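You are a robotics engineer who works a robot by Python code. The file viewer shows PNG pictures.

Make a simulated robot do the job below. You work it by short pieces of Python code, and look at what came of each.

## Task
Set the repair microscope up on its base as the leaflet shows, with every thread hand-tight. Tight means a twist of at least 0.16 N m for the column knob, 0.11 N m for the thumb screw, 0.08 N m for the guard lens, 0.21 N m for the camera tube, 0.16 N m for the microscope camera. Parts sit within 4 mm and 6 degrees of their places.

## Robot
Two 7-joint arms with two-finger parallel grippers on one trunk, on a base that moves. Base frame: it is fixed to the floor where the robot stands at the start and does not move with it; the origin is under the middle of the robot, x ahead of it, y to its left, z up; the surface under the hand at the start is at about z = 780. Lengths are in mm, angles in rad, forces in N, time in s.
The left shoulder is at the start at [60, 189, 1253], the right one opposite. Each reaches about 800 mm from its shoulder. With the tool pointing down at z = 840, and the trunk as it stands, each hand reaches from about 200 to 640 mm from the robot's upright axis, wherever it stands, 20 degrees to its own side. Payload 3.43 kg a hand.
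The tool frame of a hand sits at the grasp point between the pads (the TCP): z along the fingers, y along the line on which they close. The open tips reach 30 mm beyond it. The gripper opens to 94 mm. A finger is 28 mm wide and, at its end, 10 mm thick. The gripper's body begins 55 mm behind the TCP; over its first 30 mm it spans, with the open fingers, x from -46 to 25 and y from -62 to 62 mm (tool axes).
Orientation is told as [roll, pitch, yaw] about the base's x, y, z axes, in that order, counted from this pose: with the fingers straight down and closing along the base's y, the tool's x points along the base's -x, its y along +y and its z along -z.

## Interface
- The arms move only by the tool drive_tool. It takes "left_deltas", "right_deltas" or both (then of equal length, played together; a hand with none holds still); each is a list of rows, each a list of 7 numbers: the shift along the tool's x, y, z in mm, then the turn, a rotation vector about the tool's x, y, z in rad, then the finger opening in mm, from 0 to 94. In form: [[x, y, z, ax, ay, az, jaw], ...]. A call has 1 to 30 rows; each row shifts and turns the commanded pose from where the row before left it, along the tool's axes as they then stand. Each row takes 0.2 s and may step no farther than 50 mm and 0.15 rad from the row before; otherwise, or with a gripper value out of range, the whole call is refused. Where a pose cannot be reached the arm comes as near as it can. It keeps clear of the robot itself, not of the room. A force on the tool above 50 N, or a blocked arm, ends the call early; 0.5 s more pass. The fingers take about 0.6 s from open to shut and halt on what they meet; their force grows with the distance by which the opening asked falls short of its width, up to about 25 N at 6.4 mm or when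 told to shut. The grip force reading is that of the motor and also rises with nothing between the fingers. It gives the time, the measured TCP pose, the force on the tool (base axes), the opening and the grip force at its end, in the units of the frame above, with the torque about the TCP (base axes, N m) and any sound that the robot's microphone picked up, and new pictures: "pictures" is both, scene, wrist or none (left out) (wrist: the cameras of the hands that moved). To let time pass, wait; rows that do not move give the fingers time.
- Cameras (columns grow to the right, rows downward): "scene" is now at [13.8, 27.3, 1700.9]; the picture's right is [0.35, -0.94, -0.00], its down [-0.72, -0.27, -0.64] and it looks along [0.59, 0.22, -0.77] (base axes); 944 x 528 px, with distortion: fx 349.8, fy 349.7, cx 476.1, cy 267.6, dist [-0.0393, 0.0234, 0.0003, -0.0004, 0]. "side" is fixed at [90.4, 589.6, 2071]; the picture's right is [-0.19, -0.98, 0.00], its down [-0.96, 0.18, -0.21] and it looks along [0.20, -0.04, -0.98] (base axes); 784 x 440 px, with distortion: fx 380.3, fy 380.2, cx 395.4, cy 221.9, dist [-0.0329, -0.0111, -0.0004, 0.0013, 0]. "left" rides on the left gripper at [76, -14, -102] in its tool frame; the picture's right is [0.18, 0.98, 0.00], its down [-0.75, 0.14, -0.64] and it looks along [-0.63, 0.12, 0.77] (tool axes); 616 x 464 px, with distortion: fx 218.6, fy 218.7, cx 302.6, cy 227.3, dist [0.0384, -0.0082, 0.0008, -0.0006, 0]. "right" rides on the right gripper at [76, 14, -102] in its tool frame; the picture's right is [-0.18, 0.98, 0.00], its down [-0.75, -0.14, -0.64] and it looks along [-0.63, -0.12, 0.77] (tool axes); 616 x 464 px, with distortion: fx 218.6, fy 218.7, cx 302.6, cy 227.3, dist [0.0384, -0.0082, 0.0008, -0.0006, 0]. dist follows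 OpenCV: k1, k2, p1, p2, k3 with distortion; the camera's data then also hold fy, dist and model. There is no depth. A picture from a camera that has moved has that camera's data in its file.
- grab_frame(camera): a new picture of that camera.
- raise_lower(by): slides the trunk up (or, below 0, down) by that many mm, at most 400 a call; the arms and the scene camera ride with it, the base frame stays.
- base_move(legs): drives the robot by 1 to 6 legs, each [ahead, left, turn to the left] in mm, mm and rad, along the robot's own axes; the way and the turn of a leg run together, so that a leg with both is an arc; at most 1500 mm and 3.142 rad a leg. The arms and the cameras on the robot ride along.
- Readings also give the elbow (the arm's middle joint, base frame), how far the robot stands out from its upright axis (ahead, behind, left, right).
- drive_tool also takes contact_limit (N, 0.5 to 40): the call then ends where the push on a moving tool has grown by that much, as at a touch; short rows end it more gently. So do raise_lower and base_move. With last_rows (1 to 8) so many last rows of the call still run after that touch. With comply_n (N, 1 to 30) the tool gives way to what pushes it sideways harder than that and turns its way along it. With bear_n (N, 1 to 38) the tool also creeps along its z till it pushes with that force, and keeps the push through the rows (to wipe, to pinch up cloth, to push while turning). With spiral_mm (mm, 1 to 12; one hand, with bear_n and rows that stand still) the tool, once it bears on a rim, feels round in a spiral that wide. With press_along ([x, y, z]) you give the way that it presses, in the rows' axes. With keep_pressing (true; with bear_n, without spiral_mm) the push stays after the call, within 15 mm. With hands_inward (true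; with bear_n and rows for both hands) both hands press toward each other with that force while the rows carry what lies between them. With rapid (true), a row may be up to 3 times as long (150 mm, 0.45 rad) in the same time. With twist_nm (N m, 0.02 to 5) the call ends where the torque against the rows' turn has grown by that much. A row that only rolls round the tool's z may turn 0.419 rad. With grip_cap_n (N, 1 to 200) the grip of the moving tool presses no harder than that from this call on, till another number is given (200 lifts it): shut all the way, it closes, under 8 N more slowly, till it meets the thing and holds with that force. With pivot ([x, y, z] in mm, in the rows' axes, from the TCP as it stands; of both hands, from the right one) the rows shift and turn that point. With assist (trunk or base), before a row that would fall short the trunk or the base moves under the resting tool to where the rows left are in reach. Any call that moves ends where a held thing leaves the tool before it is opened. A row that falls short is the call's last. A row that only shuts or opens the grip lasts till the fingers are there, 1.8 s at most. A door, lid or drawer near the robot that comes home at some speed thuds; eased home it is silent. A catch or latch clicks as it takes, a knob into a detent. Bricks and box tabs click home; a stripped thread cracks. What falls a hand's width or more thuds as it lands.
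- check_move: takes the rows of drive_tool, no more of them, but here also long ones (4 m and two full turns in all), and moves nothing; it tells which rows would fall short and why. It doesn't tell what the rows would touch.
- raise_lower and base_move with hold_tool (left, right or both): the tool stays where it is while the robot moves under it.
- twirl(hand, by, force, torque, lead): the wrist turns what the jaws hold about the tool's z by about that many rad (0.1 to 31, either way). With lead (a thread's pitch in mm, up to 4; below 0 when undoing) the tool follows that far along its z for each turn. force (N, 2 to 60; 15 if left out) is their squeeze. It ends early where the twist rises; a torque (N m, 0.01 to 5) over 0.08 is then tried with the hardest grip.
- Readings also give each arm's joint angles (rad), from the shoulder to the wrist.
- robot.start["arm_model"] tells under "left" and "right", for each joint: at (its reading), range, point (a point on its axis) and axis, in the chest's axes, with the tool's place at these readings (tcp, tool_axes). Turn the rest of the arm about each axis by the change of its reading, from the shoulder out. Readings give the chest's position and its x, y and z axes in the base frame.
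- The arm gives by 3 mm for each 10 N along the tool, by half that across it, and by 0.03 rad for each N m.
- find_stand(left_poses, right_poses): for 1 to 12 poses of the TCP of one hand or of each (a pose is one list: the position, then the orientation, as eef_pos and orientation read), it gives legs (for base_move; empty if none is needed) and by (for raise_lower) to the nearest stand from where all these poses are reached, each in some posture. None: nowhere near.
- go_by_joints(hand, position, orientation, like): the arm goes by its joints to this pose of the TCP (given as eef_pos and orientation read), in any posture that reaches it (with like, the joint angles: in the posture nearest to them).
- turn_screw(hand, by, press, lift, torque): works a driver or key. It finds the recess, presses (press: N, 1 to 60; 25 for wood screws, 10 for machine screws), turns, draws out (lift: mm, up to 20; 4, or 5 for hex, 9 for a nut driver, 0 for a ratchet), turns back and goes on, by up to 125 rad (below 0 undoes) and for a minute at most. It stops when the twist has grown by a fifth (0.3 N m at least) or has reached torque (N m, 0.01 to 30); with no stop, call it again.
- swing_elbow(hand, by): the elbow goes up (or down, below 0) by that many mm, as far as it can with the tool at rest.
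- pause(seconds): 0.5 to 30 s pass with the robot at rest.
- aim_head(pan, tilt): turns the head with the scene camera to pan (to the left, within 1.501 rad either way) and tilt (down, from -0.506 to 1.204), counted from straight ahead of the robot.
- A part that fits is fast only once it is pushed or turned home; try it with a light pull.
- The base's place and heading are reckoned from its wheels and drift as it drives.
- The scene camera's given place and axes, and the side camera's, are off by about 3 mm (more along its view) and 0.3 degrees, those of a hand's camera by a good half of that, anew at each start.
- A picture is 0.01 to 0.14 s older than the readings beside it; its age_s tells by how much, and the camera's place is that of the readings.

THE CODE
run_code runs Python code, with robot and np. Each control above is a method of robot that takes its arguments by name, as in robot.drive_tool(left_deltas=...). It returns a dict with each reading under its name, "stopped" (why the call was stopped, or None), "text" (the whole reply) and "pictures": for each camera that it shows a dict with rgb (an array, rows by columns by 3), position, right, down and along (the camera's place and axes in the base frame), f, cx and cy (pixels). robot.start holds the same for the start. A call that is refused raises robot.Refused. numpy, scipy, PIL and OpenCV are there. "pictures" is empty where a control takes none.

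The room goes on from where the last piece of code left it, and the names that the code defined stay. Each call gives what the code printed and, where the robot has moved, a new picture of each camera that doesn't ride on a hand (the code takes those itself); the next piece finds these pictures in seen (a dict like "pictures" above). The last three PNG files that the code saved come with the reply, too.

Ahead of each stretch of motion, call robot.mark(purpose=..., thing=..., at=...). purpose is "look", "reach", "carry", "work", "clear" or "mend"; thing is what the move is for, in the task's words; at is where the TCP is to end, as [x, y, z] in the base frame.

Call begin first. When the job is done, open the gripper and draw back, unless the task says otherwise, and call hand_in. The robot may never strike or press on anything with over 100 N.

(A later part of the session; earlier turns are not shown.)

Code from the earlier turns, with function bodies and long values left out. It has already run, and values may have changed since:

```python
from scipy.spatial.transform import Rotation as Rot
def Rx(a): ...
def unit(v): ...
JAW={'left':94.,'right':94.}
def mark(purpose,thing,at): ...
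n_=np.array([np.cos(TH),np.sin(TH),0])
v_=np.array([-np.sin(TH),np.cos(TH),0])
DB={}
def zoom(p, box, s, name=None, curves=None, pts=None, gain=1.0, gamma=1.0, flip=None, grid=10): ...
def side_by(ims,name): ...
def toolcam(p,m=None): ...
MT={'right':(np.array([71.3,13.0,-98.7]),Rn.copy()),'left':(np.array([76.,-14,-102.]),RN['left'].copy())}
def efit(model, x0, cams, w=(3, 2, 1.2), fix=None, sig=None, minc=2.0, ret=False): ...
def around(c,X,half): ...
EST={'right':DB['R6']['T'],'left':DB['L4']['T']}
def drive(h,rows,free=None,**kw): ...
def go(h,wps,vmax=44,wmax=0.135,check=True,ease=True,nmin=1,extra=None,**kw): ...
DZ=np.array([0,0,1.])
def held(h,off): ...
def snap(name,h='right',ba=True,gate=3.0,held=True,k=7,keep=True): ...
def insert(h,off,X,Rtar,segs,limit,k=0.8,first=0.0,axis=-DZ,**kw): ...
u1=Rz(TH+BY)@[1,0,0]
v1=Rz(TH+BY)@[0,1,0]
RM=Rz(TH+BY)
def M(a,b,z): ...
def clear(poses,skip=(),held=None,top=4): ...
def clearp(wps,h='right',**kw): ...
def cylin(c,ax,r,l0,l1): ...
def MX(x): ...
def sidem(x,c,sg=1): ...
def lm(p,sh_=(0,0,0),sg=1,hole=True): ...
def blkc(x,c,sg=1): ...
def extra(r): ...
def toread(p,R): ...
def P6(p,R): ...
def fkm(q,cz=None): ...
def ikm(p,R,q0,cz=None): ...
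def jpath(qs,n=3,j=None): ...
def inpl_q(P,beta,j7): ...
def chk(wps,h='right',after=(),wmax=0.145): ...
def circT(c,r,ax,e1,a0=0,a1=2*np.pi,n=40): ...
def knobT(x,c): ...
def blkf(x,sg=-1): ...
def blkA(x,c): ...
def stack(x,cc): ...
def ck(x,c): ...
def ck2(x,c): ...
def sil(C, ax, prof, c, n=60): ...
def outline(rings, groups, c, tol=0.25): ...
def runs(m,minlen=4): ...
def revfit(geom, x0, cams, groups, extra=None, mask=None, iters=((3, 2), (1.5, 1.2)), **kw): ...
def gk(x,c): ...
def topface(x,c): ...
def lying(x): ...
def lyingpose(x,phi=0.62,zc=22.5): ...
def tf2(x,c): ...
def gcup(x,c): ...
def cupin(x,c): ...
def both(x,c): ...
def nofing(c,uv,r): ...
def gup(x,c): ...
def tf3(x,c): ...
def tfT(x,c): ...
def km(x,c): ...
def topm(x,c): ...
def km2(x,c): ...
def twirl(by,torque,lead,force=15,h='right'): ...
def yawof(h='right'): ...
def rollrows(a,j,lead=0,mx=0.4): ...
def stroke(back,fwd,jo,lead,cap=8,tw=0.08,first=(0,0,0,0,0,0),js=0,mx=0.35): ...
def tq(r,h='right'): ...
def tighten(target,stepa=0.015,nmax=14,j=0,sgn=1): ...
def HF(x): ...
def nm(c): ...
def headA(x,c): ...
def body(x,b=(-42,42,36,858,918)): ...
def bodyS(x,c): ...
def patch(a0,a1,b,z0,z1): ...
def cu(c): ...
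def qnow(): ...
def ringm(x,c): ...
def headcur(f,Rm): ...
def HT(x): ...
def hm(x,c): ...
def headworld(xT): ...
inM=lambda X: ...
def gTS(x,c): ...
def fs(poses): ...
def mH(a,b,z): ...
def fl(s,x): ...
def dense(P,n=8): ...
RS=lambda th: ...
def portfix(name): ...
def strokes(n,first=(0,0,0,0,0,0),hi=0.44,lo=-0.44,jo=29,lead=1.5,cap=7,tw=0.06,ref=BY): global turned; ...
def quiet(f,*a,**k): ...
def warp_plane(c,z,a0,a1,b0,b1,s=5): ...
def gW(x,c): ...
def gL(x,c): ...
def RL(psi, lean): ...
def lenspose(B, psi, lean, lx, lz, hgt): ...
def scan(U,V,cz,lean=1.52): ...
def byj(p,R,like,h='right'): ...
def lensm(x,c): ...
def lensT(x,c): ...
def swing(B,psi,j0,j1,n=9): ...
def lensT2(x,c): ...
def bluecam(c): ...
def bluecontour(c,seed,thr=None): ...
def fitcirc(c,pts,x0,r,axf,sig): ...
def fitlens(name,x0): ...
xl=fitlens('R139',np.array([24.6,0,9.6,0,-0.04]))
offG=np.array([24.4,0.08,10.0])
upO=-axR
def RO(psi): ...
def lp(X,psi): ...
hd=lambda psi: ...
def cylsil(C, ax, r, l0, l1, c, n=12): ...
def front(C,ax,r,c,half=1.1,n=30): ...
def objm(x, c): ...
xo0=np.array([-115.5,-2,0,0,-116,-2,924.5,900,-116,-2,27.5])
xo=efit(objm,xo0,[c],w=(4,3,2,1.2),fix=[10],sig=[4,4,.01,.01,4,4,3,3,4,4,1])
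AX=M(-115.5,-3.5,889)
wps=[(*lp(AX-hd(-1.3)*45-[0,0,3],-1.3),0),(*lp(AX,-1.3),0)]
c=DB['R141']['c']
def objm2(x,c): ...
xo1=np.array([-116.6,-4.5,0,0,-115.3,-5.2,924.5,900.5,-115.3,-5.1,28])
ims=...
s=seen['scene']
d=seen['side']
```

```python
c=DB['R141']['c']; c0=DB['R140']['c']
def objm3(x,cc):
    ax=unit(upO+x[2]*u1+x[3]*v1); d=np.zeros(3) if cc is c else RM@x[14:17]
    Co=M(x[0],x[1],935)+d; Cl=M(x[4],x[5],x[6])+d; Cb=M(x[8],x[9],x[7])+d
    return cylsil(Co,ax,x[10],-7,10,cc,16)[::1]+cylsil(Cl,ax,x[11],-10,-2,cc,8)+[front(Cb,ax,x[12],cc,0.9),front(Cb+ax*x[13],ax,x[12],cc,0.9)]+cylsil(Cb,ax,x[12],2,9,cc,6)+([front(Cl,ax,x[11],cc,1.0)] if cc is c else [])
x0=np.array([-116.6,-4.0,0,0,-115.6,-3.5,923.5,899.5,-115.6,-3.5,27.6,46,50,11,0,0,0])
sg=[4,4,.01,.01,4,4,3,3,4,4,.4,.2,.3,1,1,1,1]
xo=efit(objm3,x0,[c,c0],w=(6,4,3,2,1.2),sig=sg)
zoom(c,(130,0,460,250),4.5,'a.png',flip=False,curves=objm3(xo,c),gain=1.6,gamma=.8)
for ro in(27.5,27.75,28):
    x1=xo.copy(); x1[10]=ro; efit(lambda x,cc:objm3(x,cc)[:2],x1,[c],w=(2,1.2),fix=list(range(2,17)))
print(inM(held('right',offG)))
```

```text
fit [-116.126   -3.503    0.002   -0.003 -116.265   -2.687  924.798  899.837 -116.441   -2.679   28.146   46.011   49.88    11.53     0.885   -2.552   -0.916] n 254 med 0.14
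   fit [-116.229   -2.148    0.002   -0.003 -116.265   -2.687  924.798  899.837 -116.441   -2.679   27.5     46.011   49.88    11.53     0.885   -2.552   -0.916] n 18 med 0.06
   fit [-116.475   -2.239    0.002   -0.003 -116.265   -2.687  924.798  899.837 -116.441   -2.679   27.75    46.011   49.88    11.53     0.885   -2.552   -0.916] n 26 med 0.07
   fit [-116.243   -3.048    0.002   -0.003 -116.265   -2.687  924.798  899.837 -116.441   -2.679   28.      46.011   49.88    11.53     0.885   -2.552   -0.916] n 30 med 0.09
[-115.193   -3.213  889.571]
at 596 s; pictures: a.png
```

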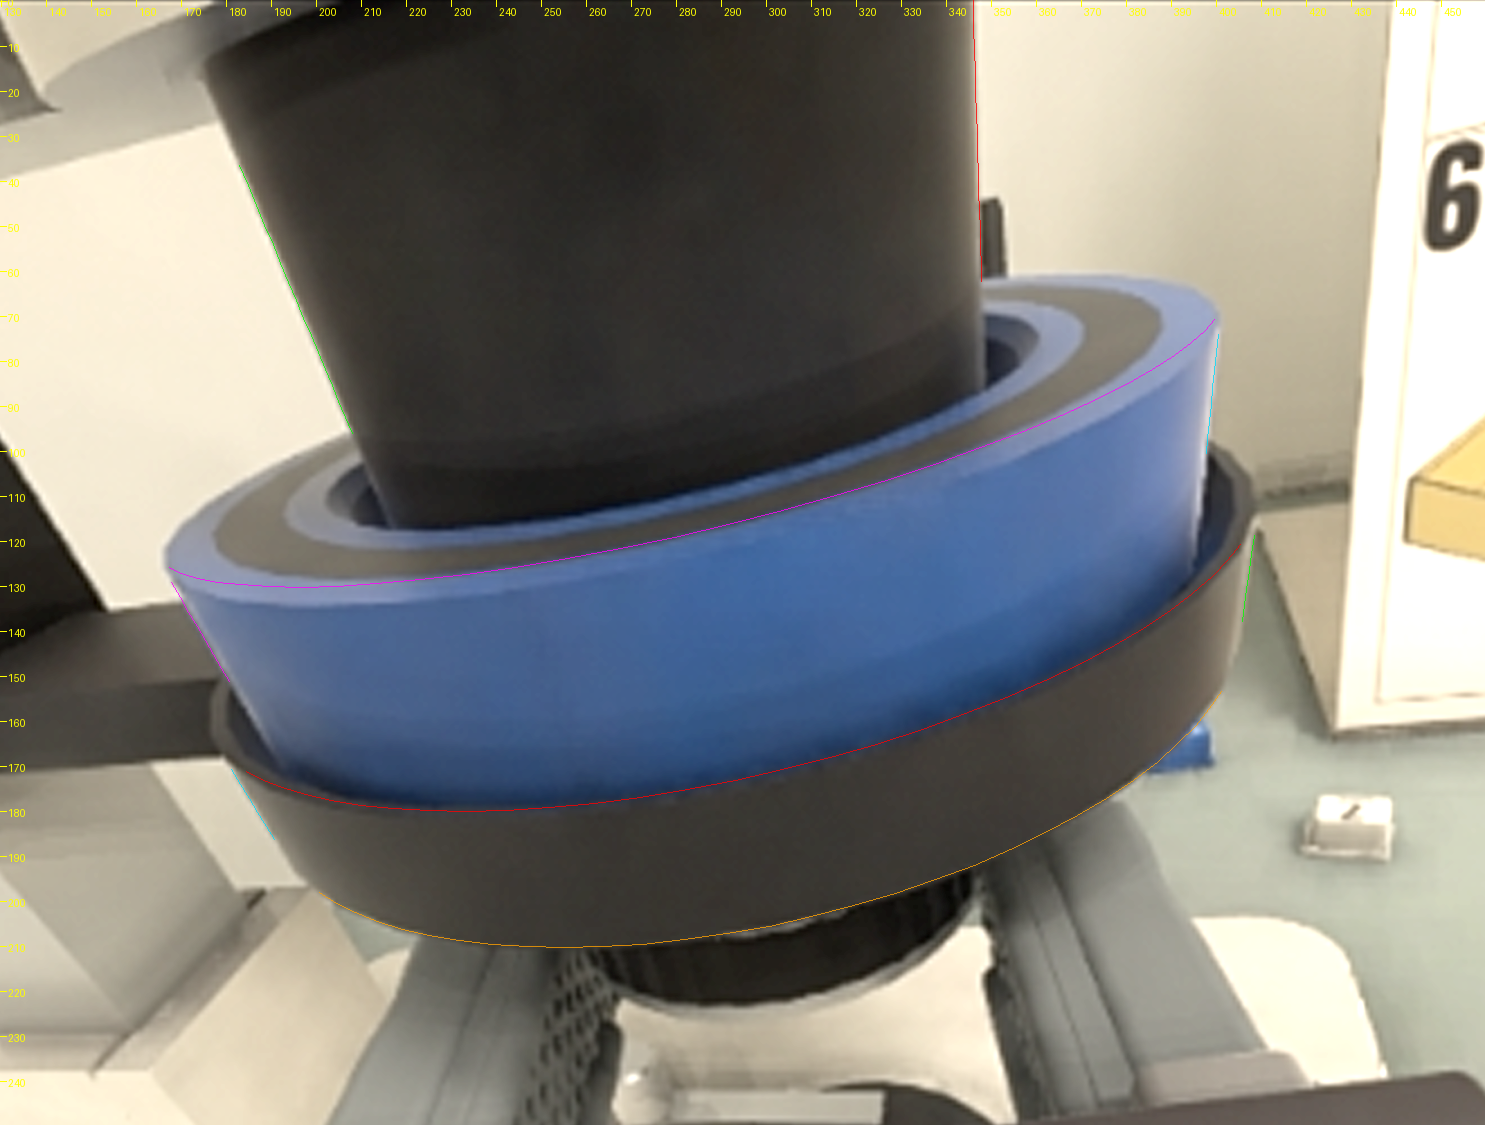

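```python
OB0=M(-115.8,-2.9,903)
r=insert('right',offG,OB0,RO(-1.28),[(3,2.5),(13,1)],3,k=0.9,first=1.0,axis=upO); print(extra(r))
print(inM(held('right',offG)))
def objfit(name,x0=None):
    global c
    snap(name,ba=False); c=DB[name]['c']
    x=efit(lambda x,cc:objm3(x,cc)[:8],xo if x0 is None else x0,[c],w=(5,3,2,1.2),sig=sg,fix=[6,10,11,12,13,14,15,16])
    ct=toolcam(DB[name],MT['right'])
    zoom(c,(130,0,460,260),4,'a.png',flip=False,curves=objm3(x,c)[:8]+[EST['right'][0]+lensT2(xl,None)[1]@EST['right'][1].T],gain=1.6,gamma=.8)
    g=held('right',offG); print('   lens',inM(g),' objective there',x[0]+(935-g[2])*0.015,x[1],' bracket',x[8],x[9],x[7]); return x
xo[10]=28
xo2=objfit('R142')
```

```text
corr [-0.427  0.283 -0.006] [ 0.001 -0.002  0.02 ]
right t 597.5 uvz [ 525.4 -407.7  873.8] ori [-0.361  1.544  1.5  ] F [ 1.5 -0.2 -2. ] T [-0.    0.06  0.01] w 52.7 g 22.0 q [ 0.28  1.01  1.41  0.48  1.03 -1.42  2.95] chest 1192.0 STOP stopped in row 7 (right hand): the force on the tool changed by as much as was asked; the commanded pose now lies on the row's line, as far along as the tool got
   >> stops so far: 3, the hardest at 74 N | stopped in row 7 (right hand): the force on the tool changed by as much as was asked; the commanded pose now lies on the row's line, as far along as the tool got
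[]
[-114.017   -2.328  897.94 ]
   est [ 525.41 -407.72  873.8 ] [-0.361  1.544  1.5  ]
   fit [-115.602   -1.619    0.012   -0.017 -115.546   -1.704  924.798  899.066 -114.463   -3.004   28.      46.011   49.88    11.53     0.885   -2.552   -0.916] n 102 med 0.14
   lens [-114.017   -2.328  897.94 ]  objective there -115.04566681439798 -1.6186799248970154  bracket -114.46290099143386 -3.0042830547614034 899.066182619094
at 598 s; pictures: scene, side, a.png
```

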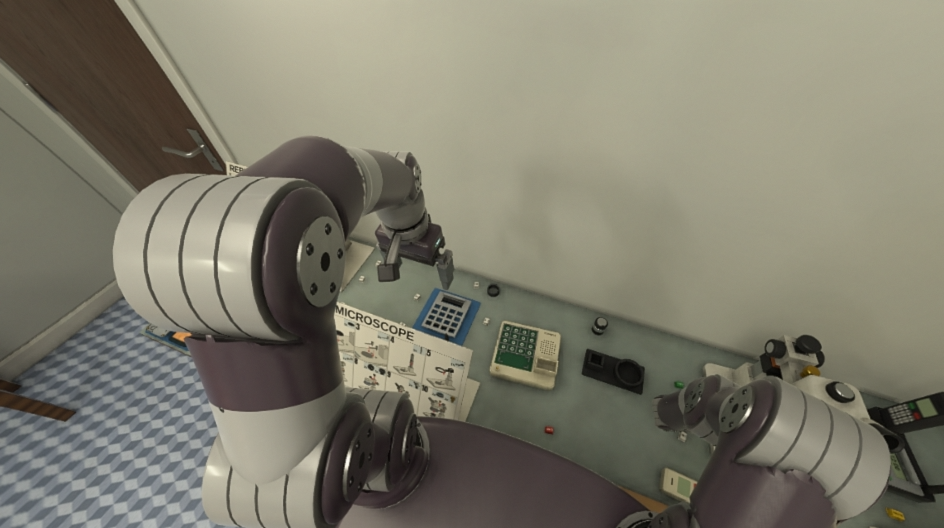

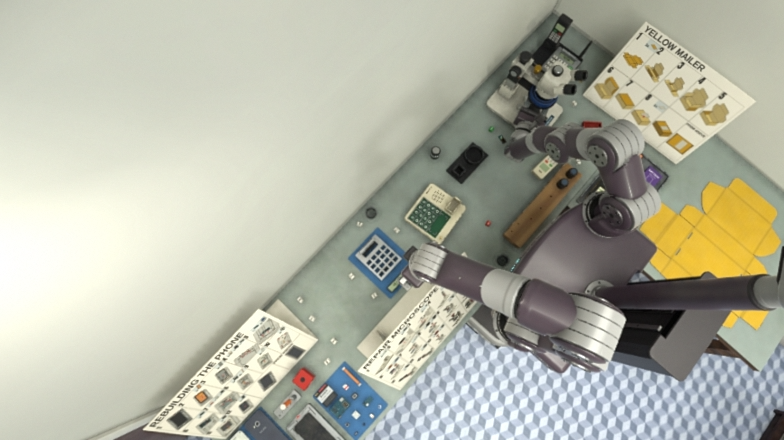

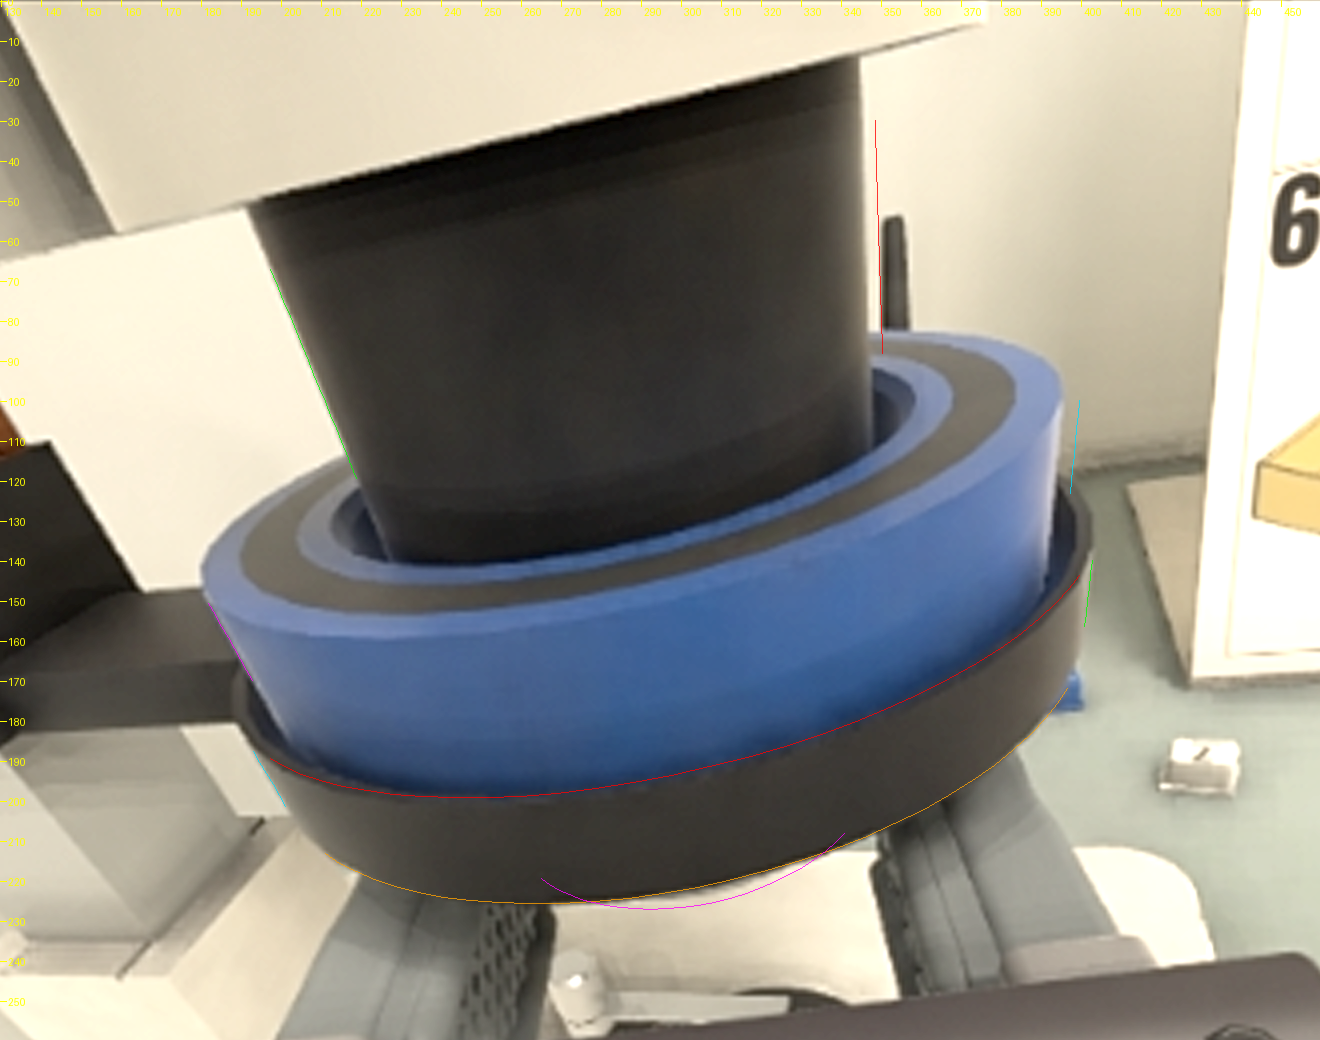

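```python
c=DB['R142']['c']
def objm4(x,cc):
    o=objm3(x,cc); ax=unit(upO+x[2]*u1+x[3]*v1); Co=M(x[0],x[1],935)
    return cylsil(Co,ax,x[10],-3,9,cc,16)+o[2:8]
x1=xo.copy(); x1[[0,4,8]]+=1.5; x1[[1,5,9]]-=1.5
xo2=efit(objm4,x1,[c],w=(3,2,1.2),sig=sg,fix=[6,10,11,12,13,14,15,16])
a=zoom(c,(160,0,420,260),3.6,flip=False,curves=objm4(xo2,c),gain=1.6,gamma=.8)
b=zoom(toolcam(DB['R142'],MT['right']),(240,180,370,250),7,flip=False,curves=lensT2(xl,None)[1:2],gain=1.15); side_by([a,b],'a.png')
print(inM(held('right',offG)))
```

```text
fit [-114.193   -3.651    0.013   -0.041 -114.179   -3.253  924.798  897.393 -113.822   -3.464   28.      46.011   49.88    11.53     0.885   -2.552   -0.916] n 118 med 0.15
[-114.017   -2.328  897.94 ]
at 598 s; pictures: a.png
```

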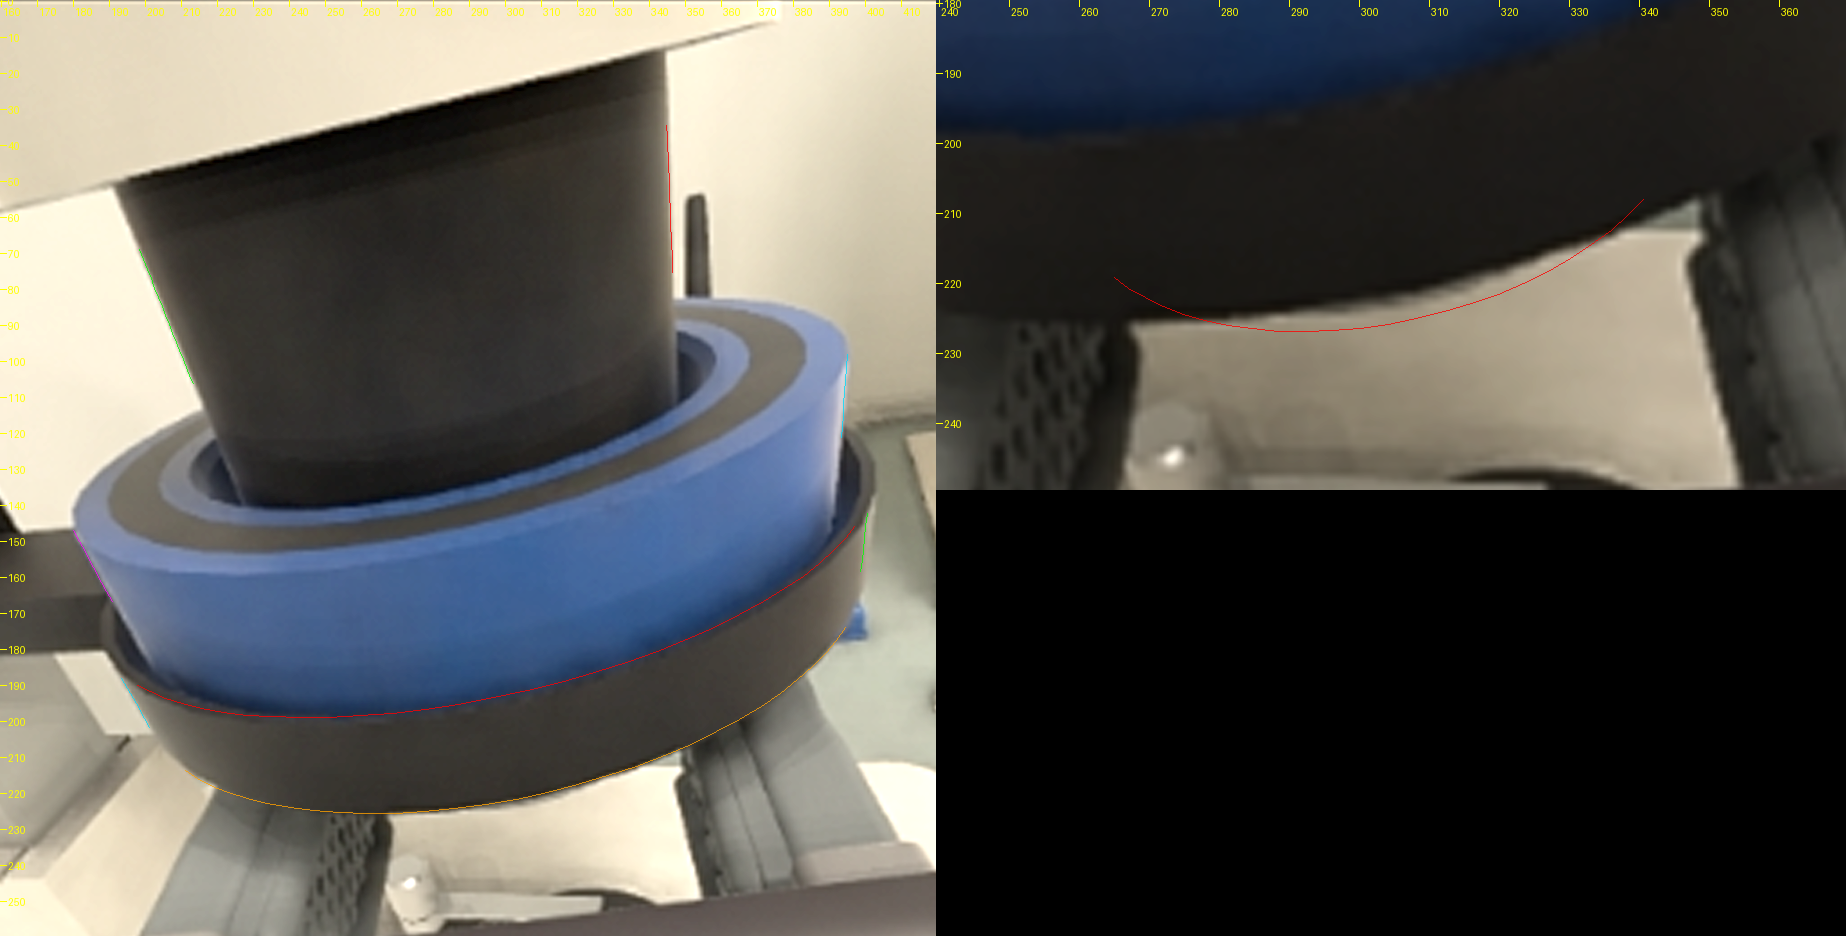

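```python
def psi_now():
    z=EST['right'][1][:,2]; return np.arctan2(z@v_,z@n_)
print(psi_now())
G0=held('right',offG)+RM@np.array([0.3,-0.8,0])-upO*1.5
ps0=psi_now()
wps=[(*lp(G0,p),0) for p in np.linspace(ps0,-2.05,8)[1:]]
JAW['right']=54; clearp([(w[0]-[0,0,2.5],w[1],54) for w in wps],skip=('objective','light','brring')); JAW['right']=0
if chk(wps):
    mark('work','guard lens',wps[-1][0])
    r=go('right',wps,wmax=0.12)
    snap('R143',ba=False); c=DB['R143']['c']
    zoom(c,(100,0,500,270),3.6,'a.png',flip=False,curves=objm4(xo2*np.r_[1,1,0,0,np.ones(13)],c),gain=1.6,gamma=.8); print(inM(held('right',offG)))
```

```text
-1.2807688552866725
   clear: [(('fingers', 'bracket'), 10.9, 6), (('housing', 'bracket'), 14.0, 6), (('housing', 'tower'), 14.5, 6), (('fingers', 'tower'), 19.6, 6)]
  rows 7 k 1 every row is in reach
right t 599.5 uvz [ 534.5 -405.8  872.8] ori [-0.377  1.528  0.728] F [-0.6  5.9  0.2] T [-0.1   0.03  0.39] w 51.4 g 22.8 q [ 0.22  1.6   0.58  0.27  1.8  -1.7   2.49] chest 1191.4 
   >> stops so far: 3, the hardest at 74 N
   read-pred [0.5 3.4 0.3] [-4. -1. 13.]
   est [ 534.22 -407.46  872.65] [-0.333  1.527  0.766]
[-113.264   -1.464  896.609]
at 600 s; pictures: scene, side, a.png
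```

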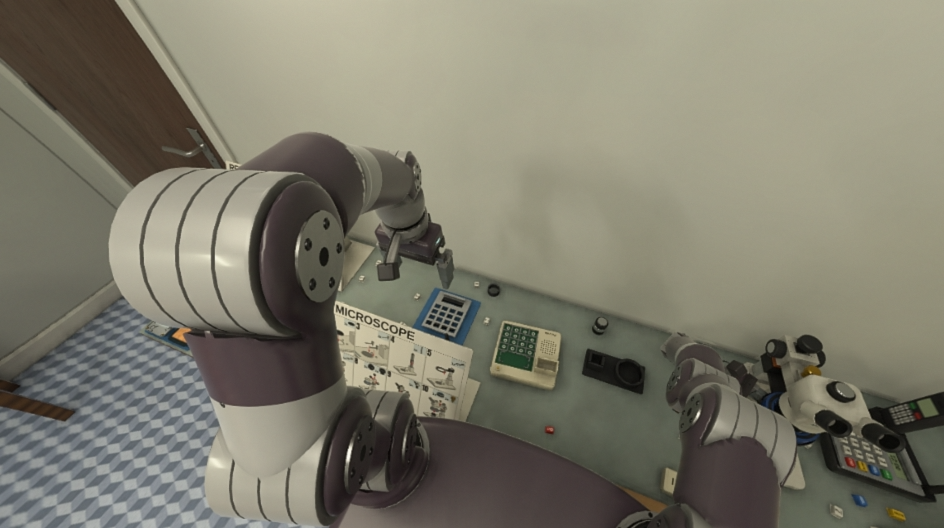

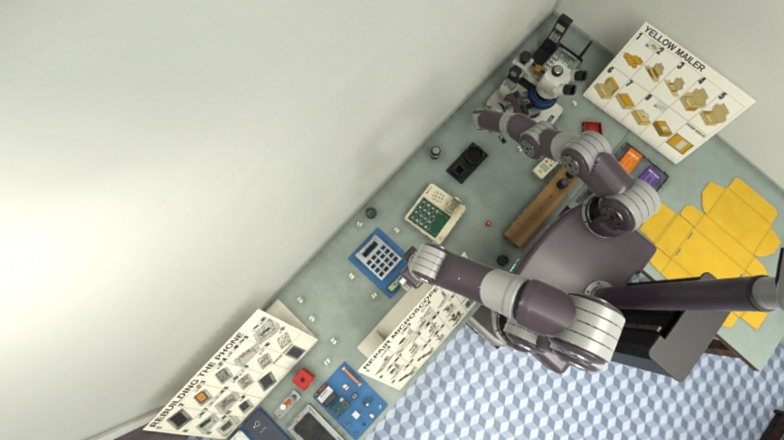

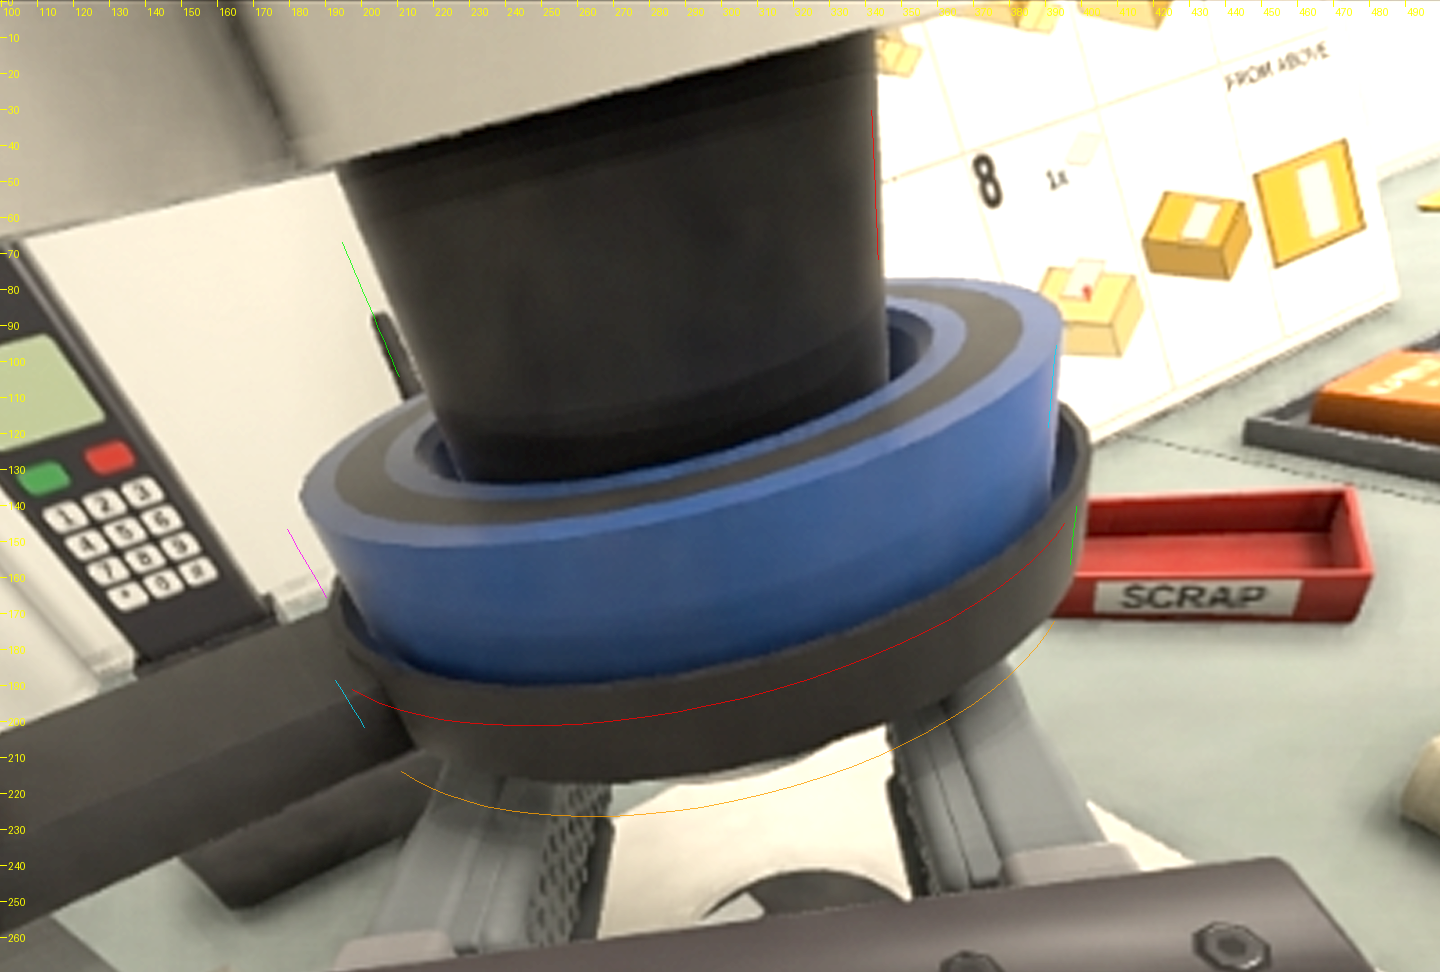

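```python
c=DB['R143']['c']
zoom(c,(0,100,616,400),2.6,'a.png',flip=False,gain=1.5,gamma=.8,grid=20)
s=seen['scene']; d=seen['side']
side_by([zoom(s,around(s,M(-80,40,890),55),7,gain=1.5),zoom(d,around(d,M(-80,40,890),38),10,gain=1.5)],'b.png')
x1=xo2*np.r_[1,1,0,0,np.ones(13)]; sh_=RM.T@(hd(-2.05)*3.5+np.cross(DZ,hd(-2.05))*(-1.4)); x1[[0,4,8]]+=sh_[0]; x1[[1,5,9]]+=sh_[1]; x1[7]=900.5
xo3=efit(objm4,x1,[c],w=(4,3,2,1.2),sig=np.array(sg)*np.r_[1,1,.3,.3,np.ones(13)],fix=[6,10,11,12,13,14,15,16])
zoom(c,(160,20,420,260),4.5,'c.png',flip=False,curves=objm4(xo3,c),gain=1.6,gamma=.8)
t,R=EST['right']; print('objective in tool',R.T@(M(xo3[0]+.55,xo3[1],898)-t),'bracket underside in tool',R.T@(M(xo3[8],xo3[9],xo3[7])-t))
print(r['text'][:900])
```

```text
fit [-116.615   -5.62    -0.001   -0.016 -116.631   -4.653  924.798  899.527 -116.368   -3.976   28.      46.011   49.88    11.53     0.885   -2.552   -0.916] n 116 med 0.17
objective in tool [26.     0.302 14.944] bracket underside in tool [27.489  1.391 13.633]
t: 599.5
left_eef_pos: [155.9, 526.0, 1158.3]
left_orientation: [-0.001, -0.1, 0.644]
left_contact_force: [0.3, -0.5, 0.8]
left_ft_torque: [0.0, 0.01, -0.01]
left_width: 93.8
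left_gripper_force: 0.1
left_joint angles: [0.272, -0.278, 0.518, 1.937, 0.037, 0.867, -0.297]
left_elbow: [-8.5, 320.2, 1489.9]
right_eef_pos: [662.6, -11.3, 872.8]
right_orientation: [-0.377, 1.528, 1.356]
right_contact_force: [-4.0, 4.4, 0.2]
right_ft_torque: [-0.1, -0.04, 0.39]
right_width: 51.4
right_gripper_force: 22.8
right_joint angles: [0.22, 1.597, 0.585, 0.271, 1.801, -1.705, 2.489]
right_elbow: [447.7, 108.8, 1067.2]
right joints allow a turn about the tool's z of: [0.524, -5.585]
trunk travel left (down, up): [-765.0, 225.0]
robot x, y, heading: [40.1, 113.7, 0.646]
stands out: [579.0, 264.0, 324.0, 515.0]
chest position: [40.6, 112.5, 1191.4]
chest axes: [[0.7991, 0.6012, -0.0012], [-0.6012, 0.7991, -0
at 600 s; pictures: a.png, b.png, c.png
```

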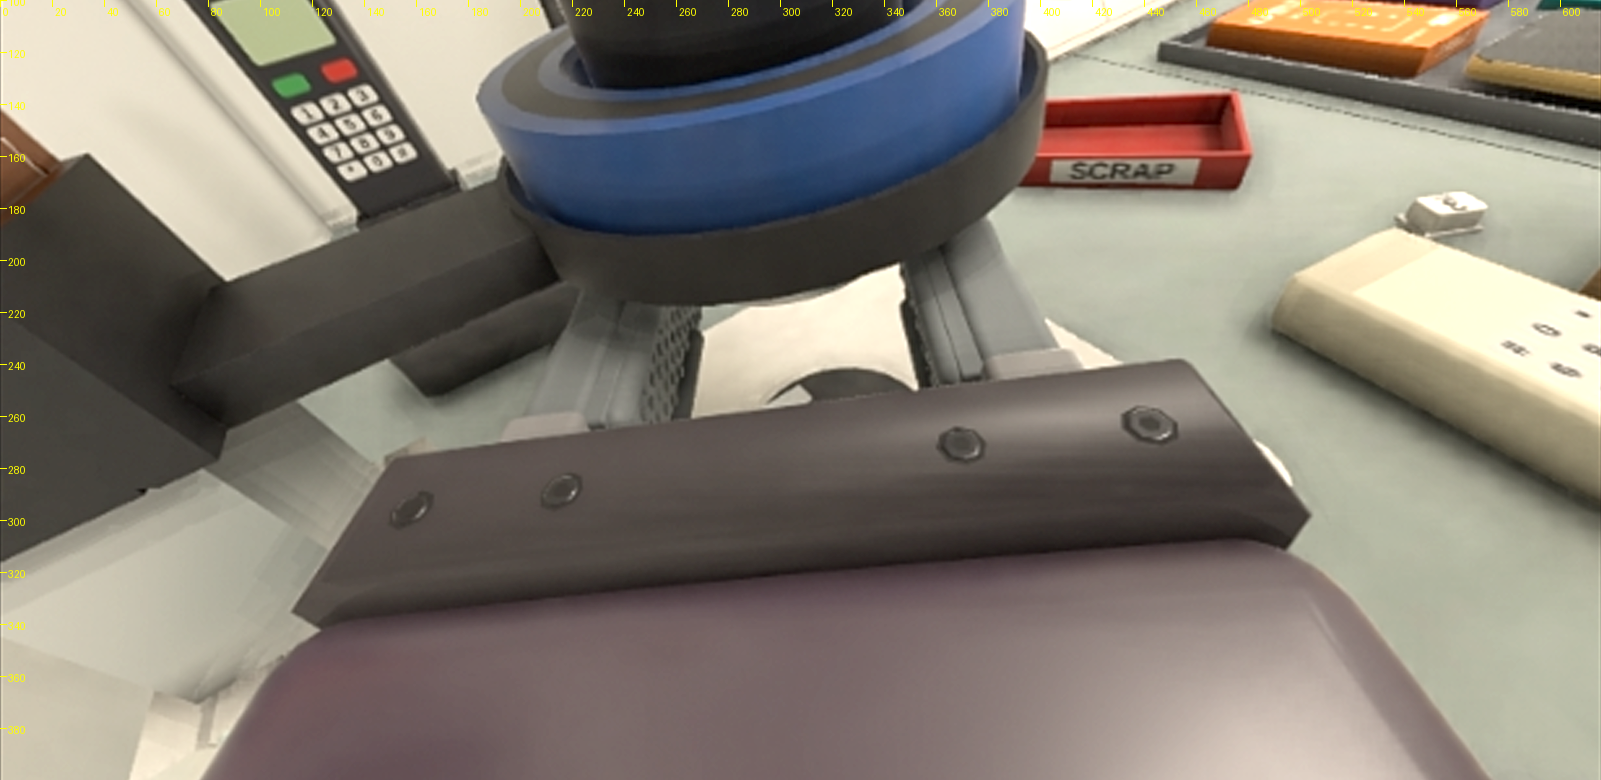

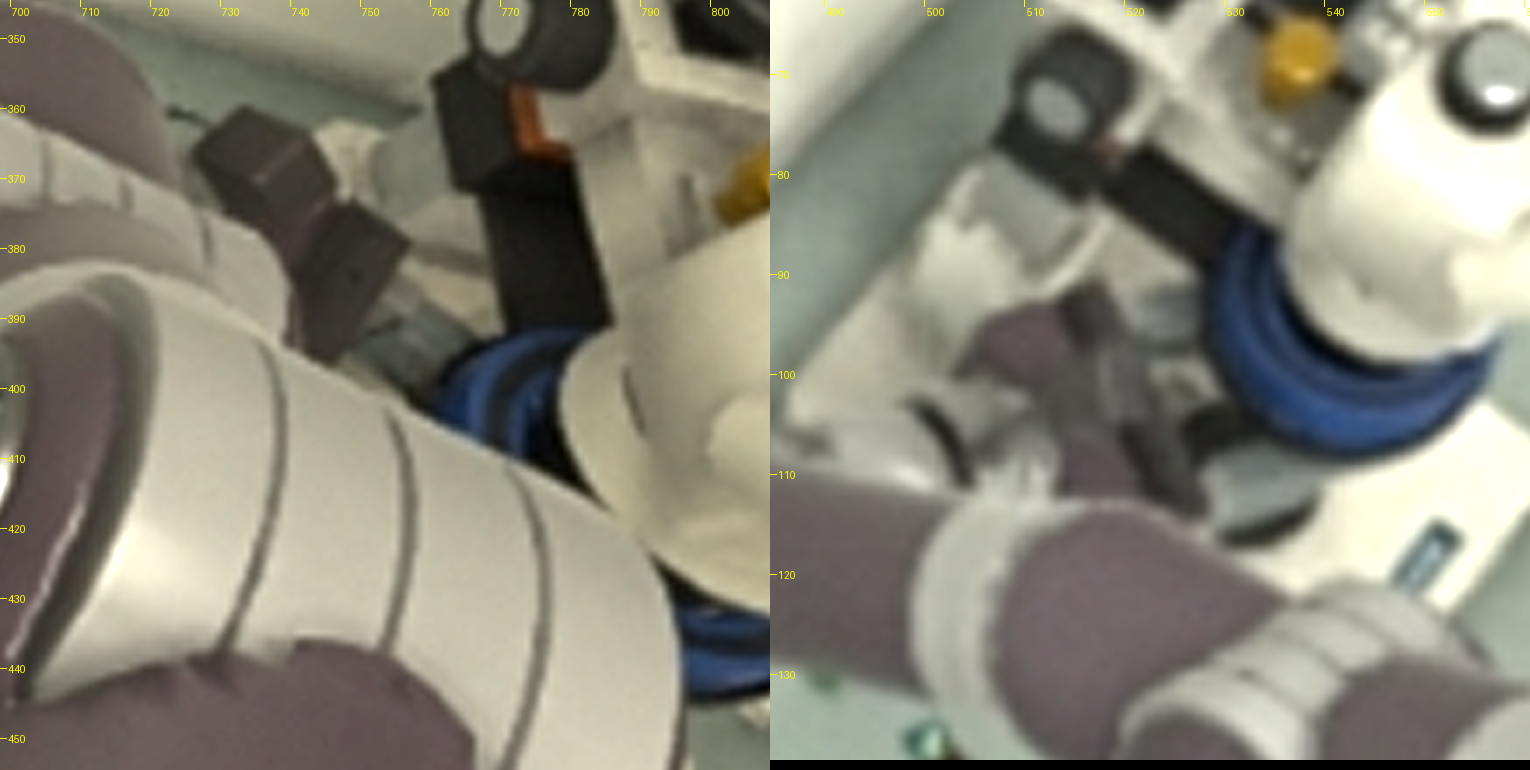

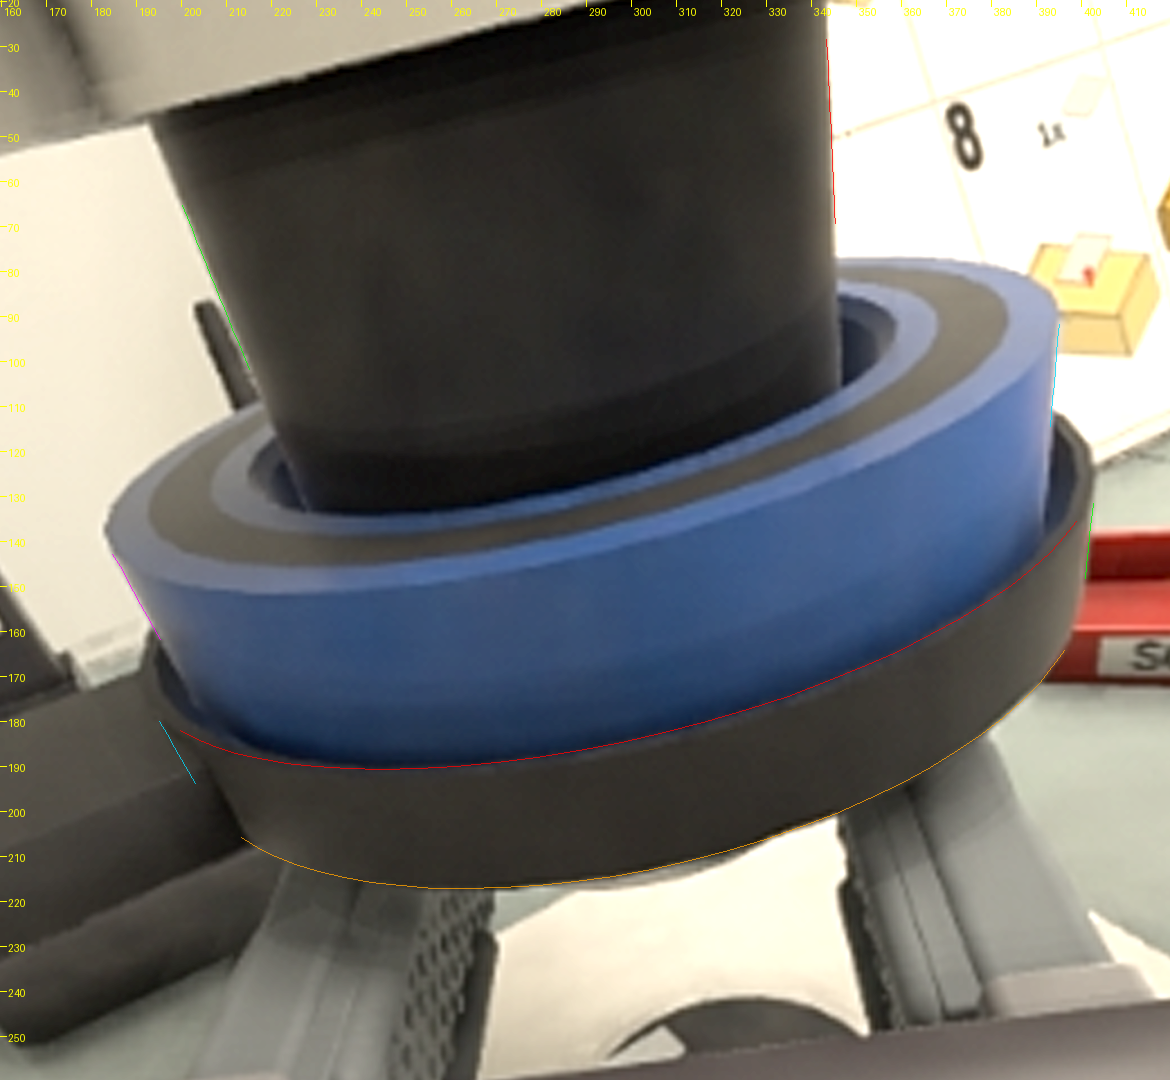

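```python
def rotrows(piv,ax,angs,j,shift=(0,0,0)):
    # rows that turn the tool about the axis ax through piv (both in the tool frame)
    piv=np.array(piv,float); ax=unit(ax); out=[]
    for a in angs:
        Q=Rot.from_rotvec(ax*a).as_matrix(); out.append([*(piv-Q@piv+np.array(shift,float)/len(angs)),*(ax*a),j])
    return out
def tz(r): return float(np.dot(r['right_ft_torque'],upO))
pv=np.array([26,0.3,14.9]); axU=EST['right'][1].T@upO; print(axU)
r=drive('right',rotrows(pv,axU,[0.03]*3,0,shift=(0,0,0.8))+[[0,0,0,0,0,0,0]]*2); print(extra(r),tz(r))
```

```text
[ 0.999 -0.001 -0.034]
right t 600.6 uvz [ 533.  -406.2  872.2] ori [-0.27   1.524  0.914] F [ 3.   5.7 -0.8] T [-0.04  0.04  0.01] w 51.4 g 23.6 q [ 0.21  1.48  0.72  0.32  1.75 -1.64  2.55] chest 1190.5 
   >> stops so far: 3, the hardest at 74 N
   read-pred [ 0.4  1.4 -0.4] [ 6.  0. -5.]
['right_mean force: [-0.92, 6.11, -0.72]'] 0.01058334902538147
at 601 s; pictures: scene, side
```

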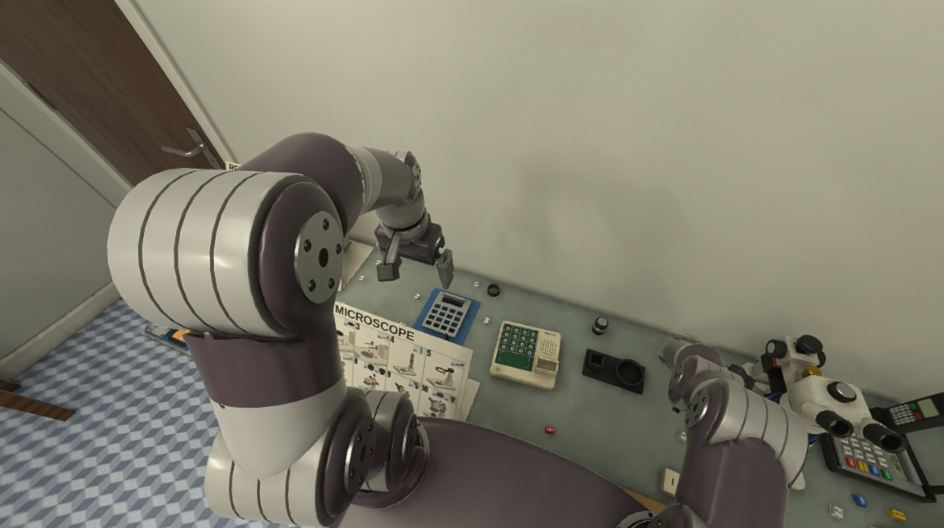

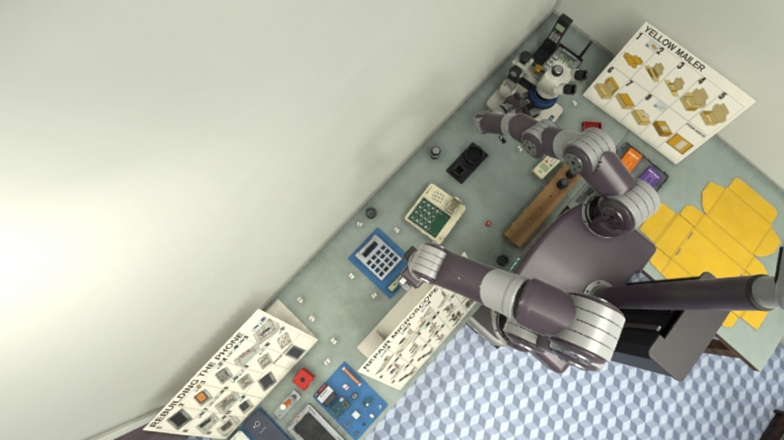

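```python
r=drive('right',rotrows(pv,axU,[0.05]*4,0,shift=(0.3,0,-1.3))+[[0,0,0,0,0,0,0]]*2,twist_nm=0.3); print(extra(r),tz(r),psi_now())
def objtool(name,pv0=None,show_=True):
    # objective's axis (at the lens's top) and bracket underside, in the tool frame
    snap(name,ba=False); ct=toolcam(DB[name],MT['right']); up=EST['right'][1].T@upO
    def m(x,cc):
        ax=unit(up+np.array([0,x[3],x[4]])); Co=np.array([x[0],x[1],x[2]]); Cb=np.array([x[0],x[5],x[6]]); Cl=np.array([x[0],x[7],x[8]])
        return cylsil(Co,ax,28,32,44,cc,16)+cylsil(Cl,ax,46,15,23,cc,8)+[front(Cb,ax,49.88,cc,0.9),front(Cb+ax*11.53,ax,49.88,cc,0.9)]+cylsil(Cb,ax,49.88,2,9,cc,6)
    p=pv if pv0 is None else pv0
    x=efit(m,[27.5 if pv0 is None else p[0],p[1],p[2],0,0,p[1],p[2]-.5,p[1],p[2]-.5],[ct],w=(6,4,3,2,1.2),sig=[3,3,3,.004,.004,3,3,3,3])
    if show_: zoom(ct,(160,20,420,260),4,'a.png',flip=False,curves=m(x,ct),gain=1.6,gamma=.8)
    return x
xq_=objtool('R144')
```

```text
right t 601.9 uvz [ 529.8 -405.5  872.1] ori [-0.241  1.526  1.14 ] F [ 2.5  3.2 -0.8] T [-0.04  0.03  0.04] w 51.4 g 23.4 q [ 0.2   1.29  0.96  0.42  1.6  -1.53  2.68] chest 1190.5 
   >> stops so far: 3, the hardest at 74 N
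   read-pred [-0.3 -0.4 -0.7] [ 6.  4. -6.]
['right_mean force: [-0.74, 3.94, -0.48]'] 0.04056406089745354 -1.75570075834089
   est [ 530.   -405.14  872.63] [-0.346  1.528  1.039]
   fit [27.282  0.265 14.447 -0.     0.006  0.897 13.443  0.326 12.552] n 110 med 0.12
at 602 s; pictures: scene, side, a.png
```

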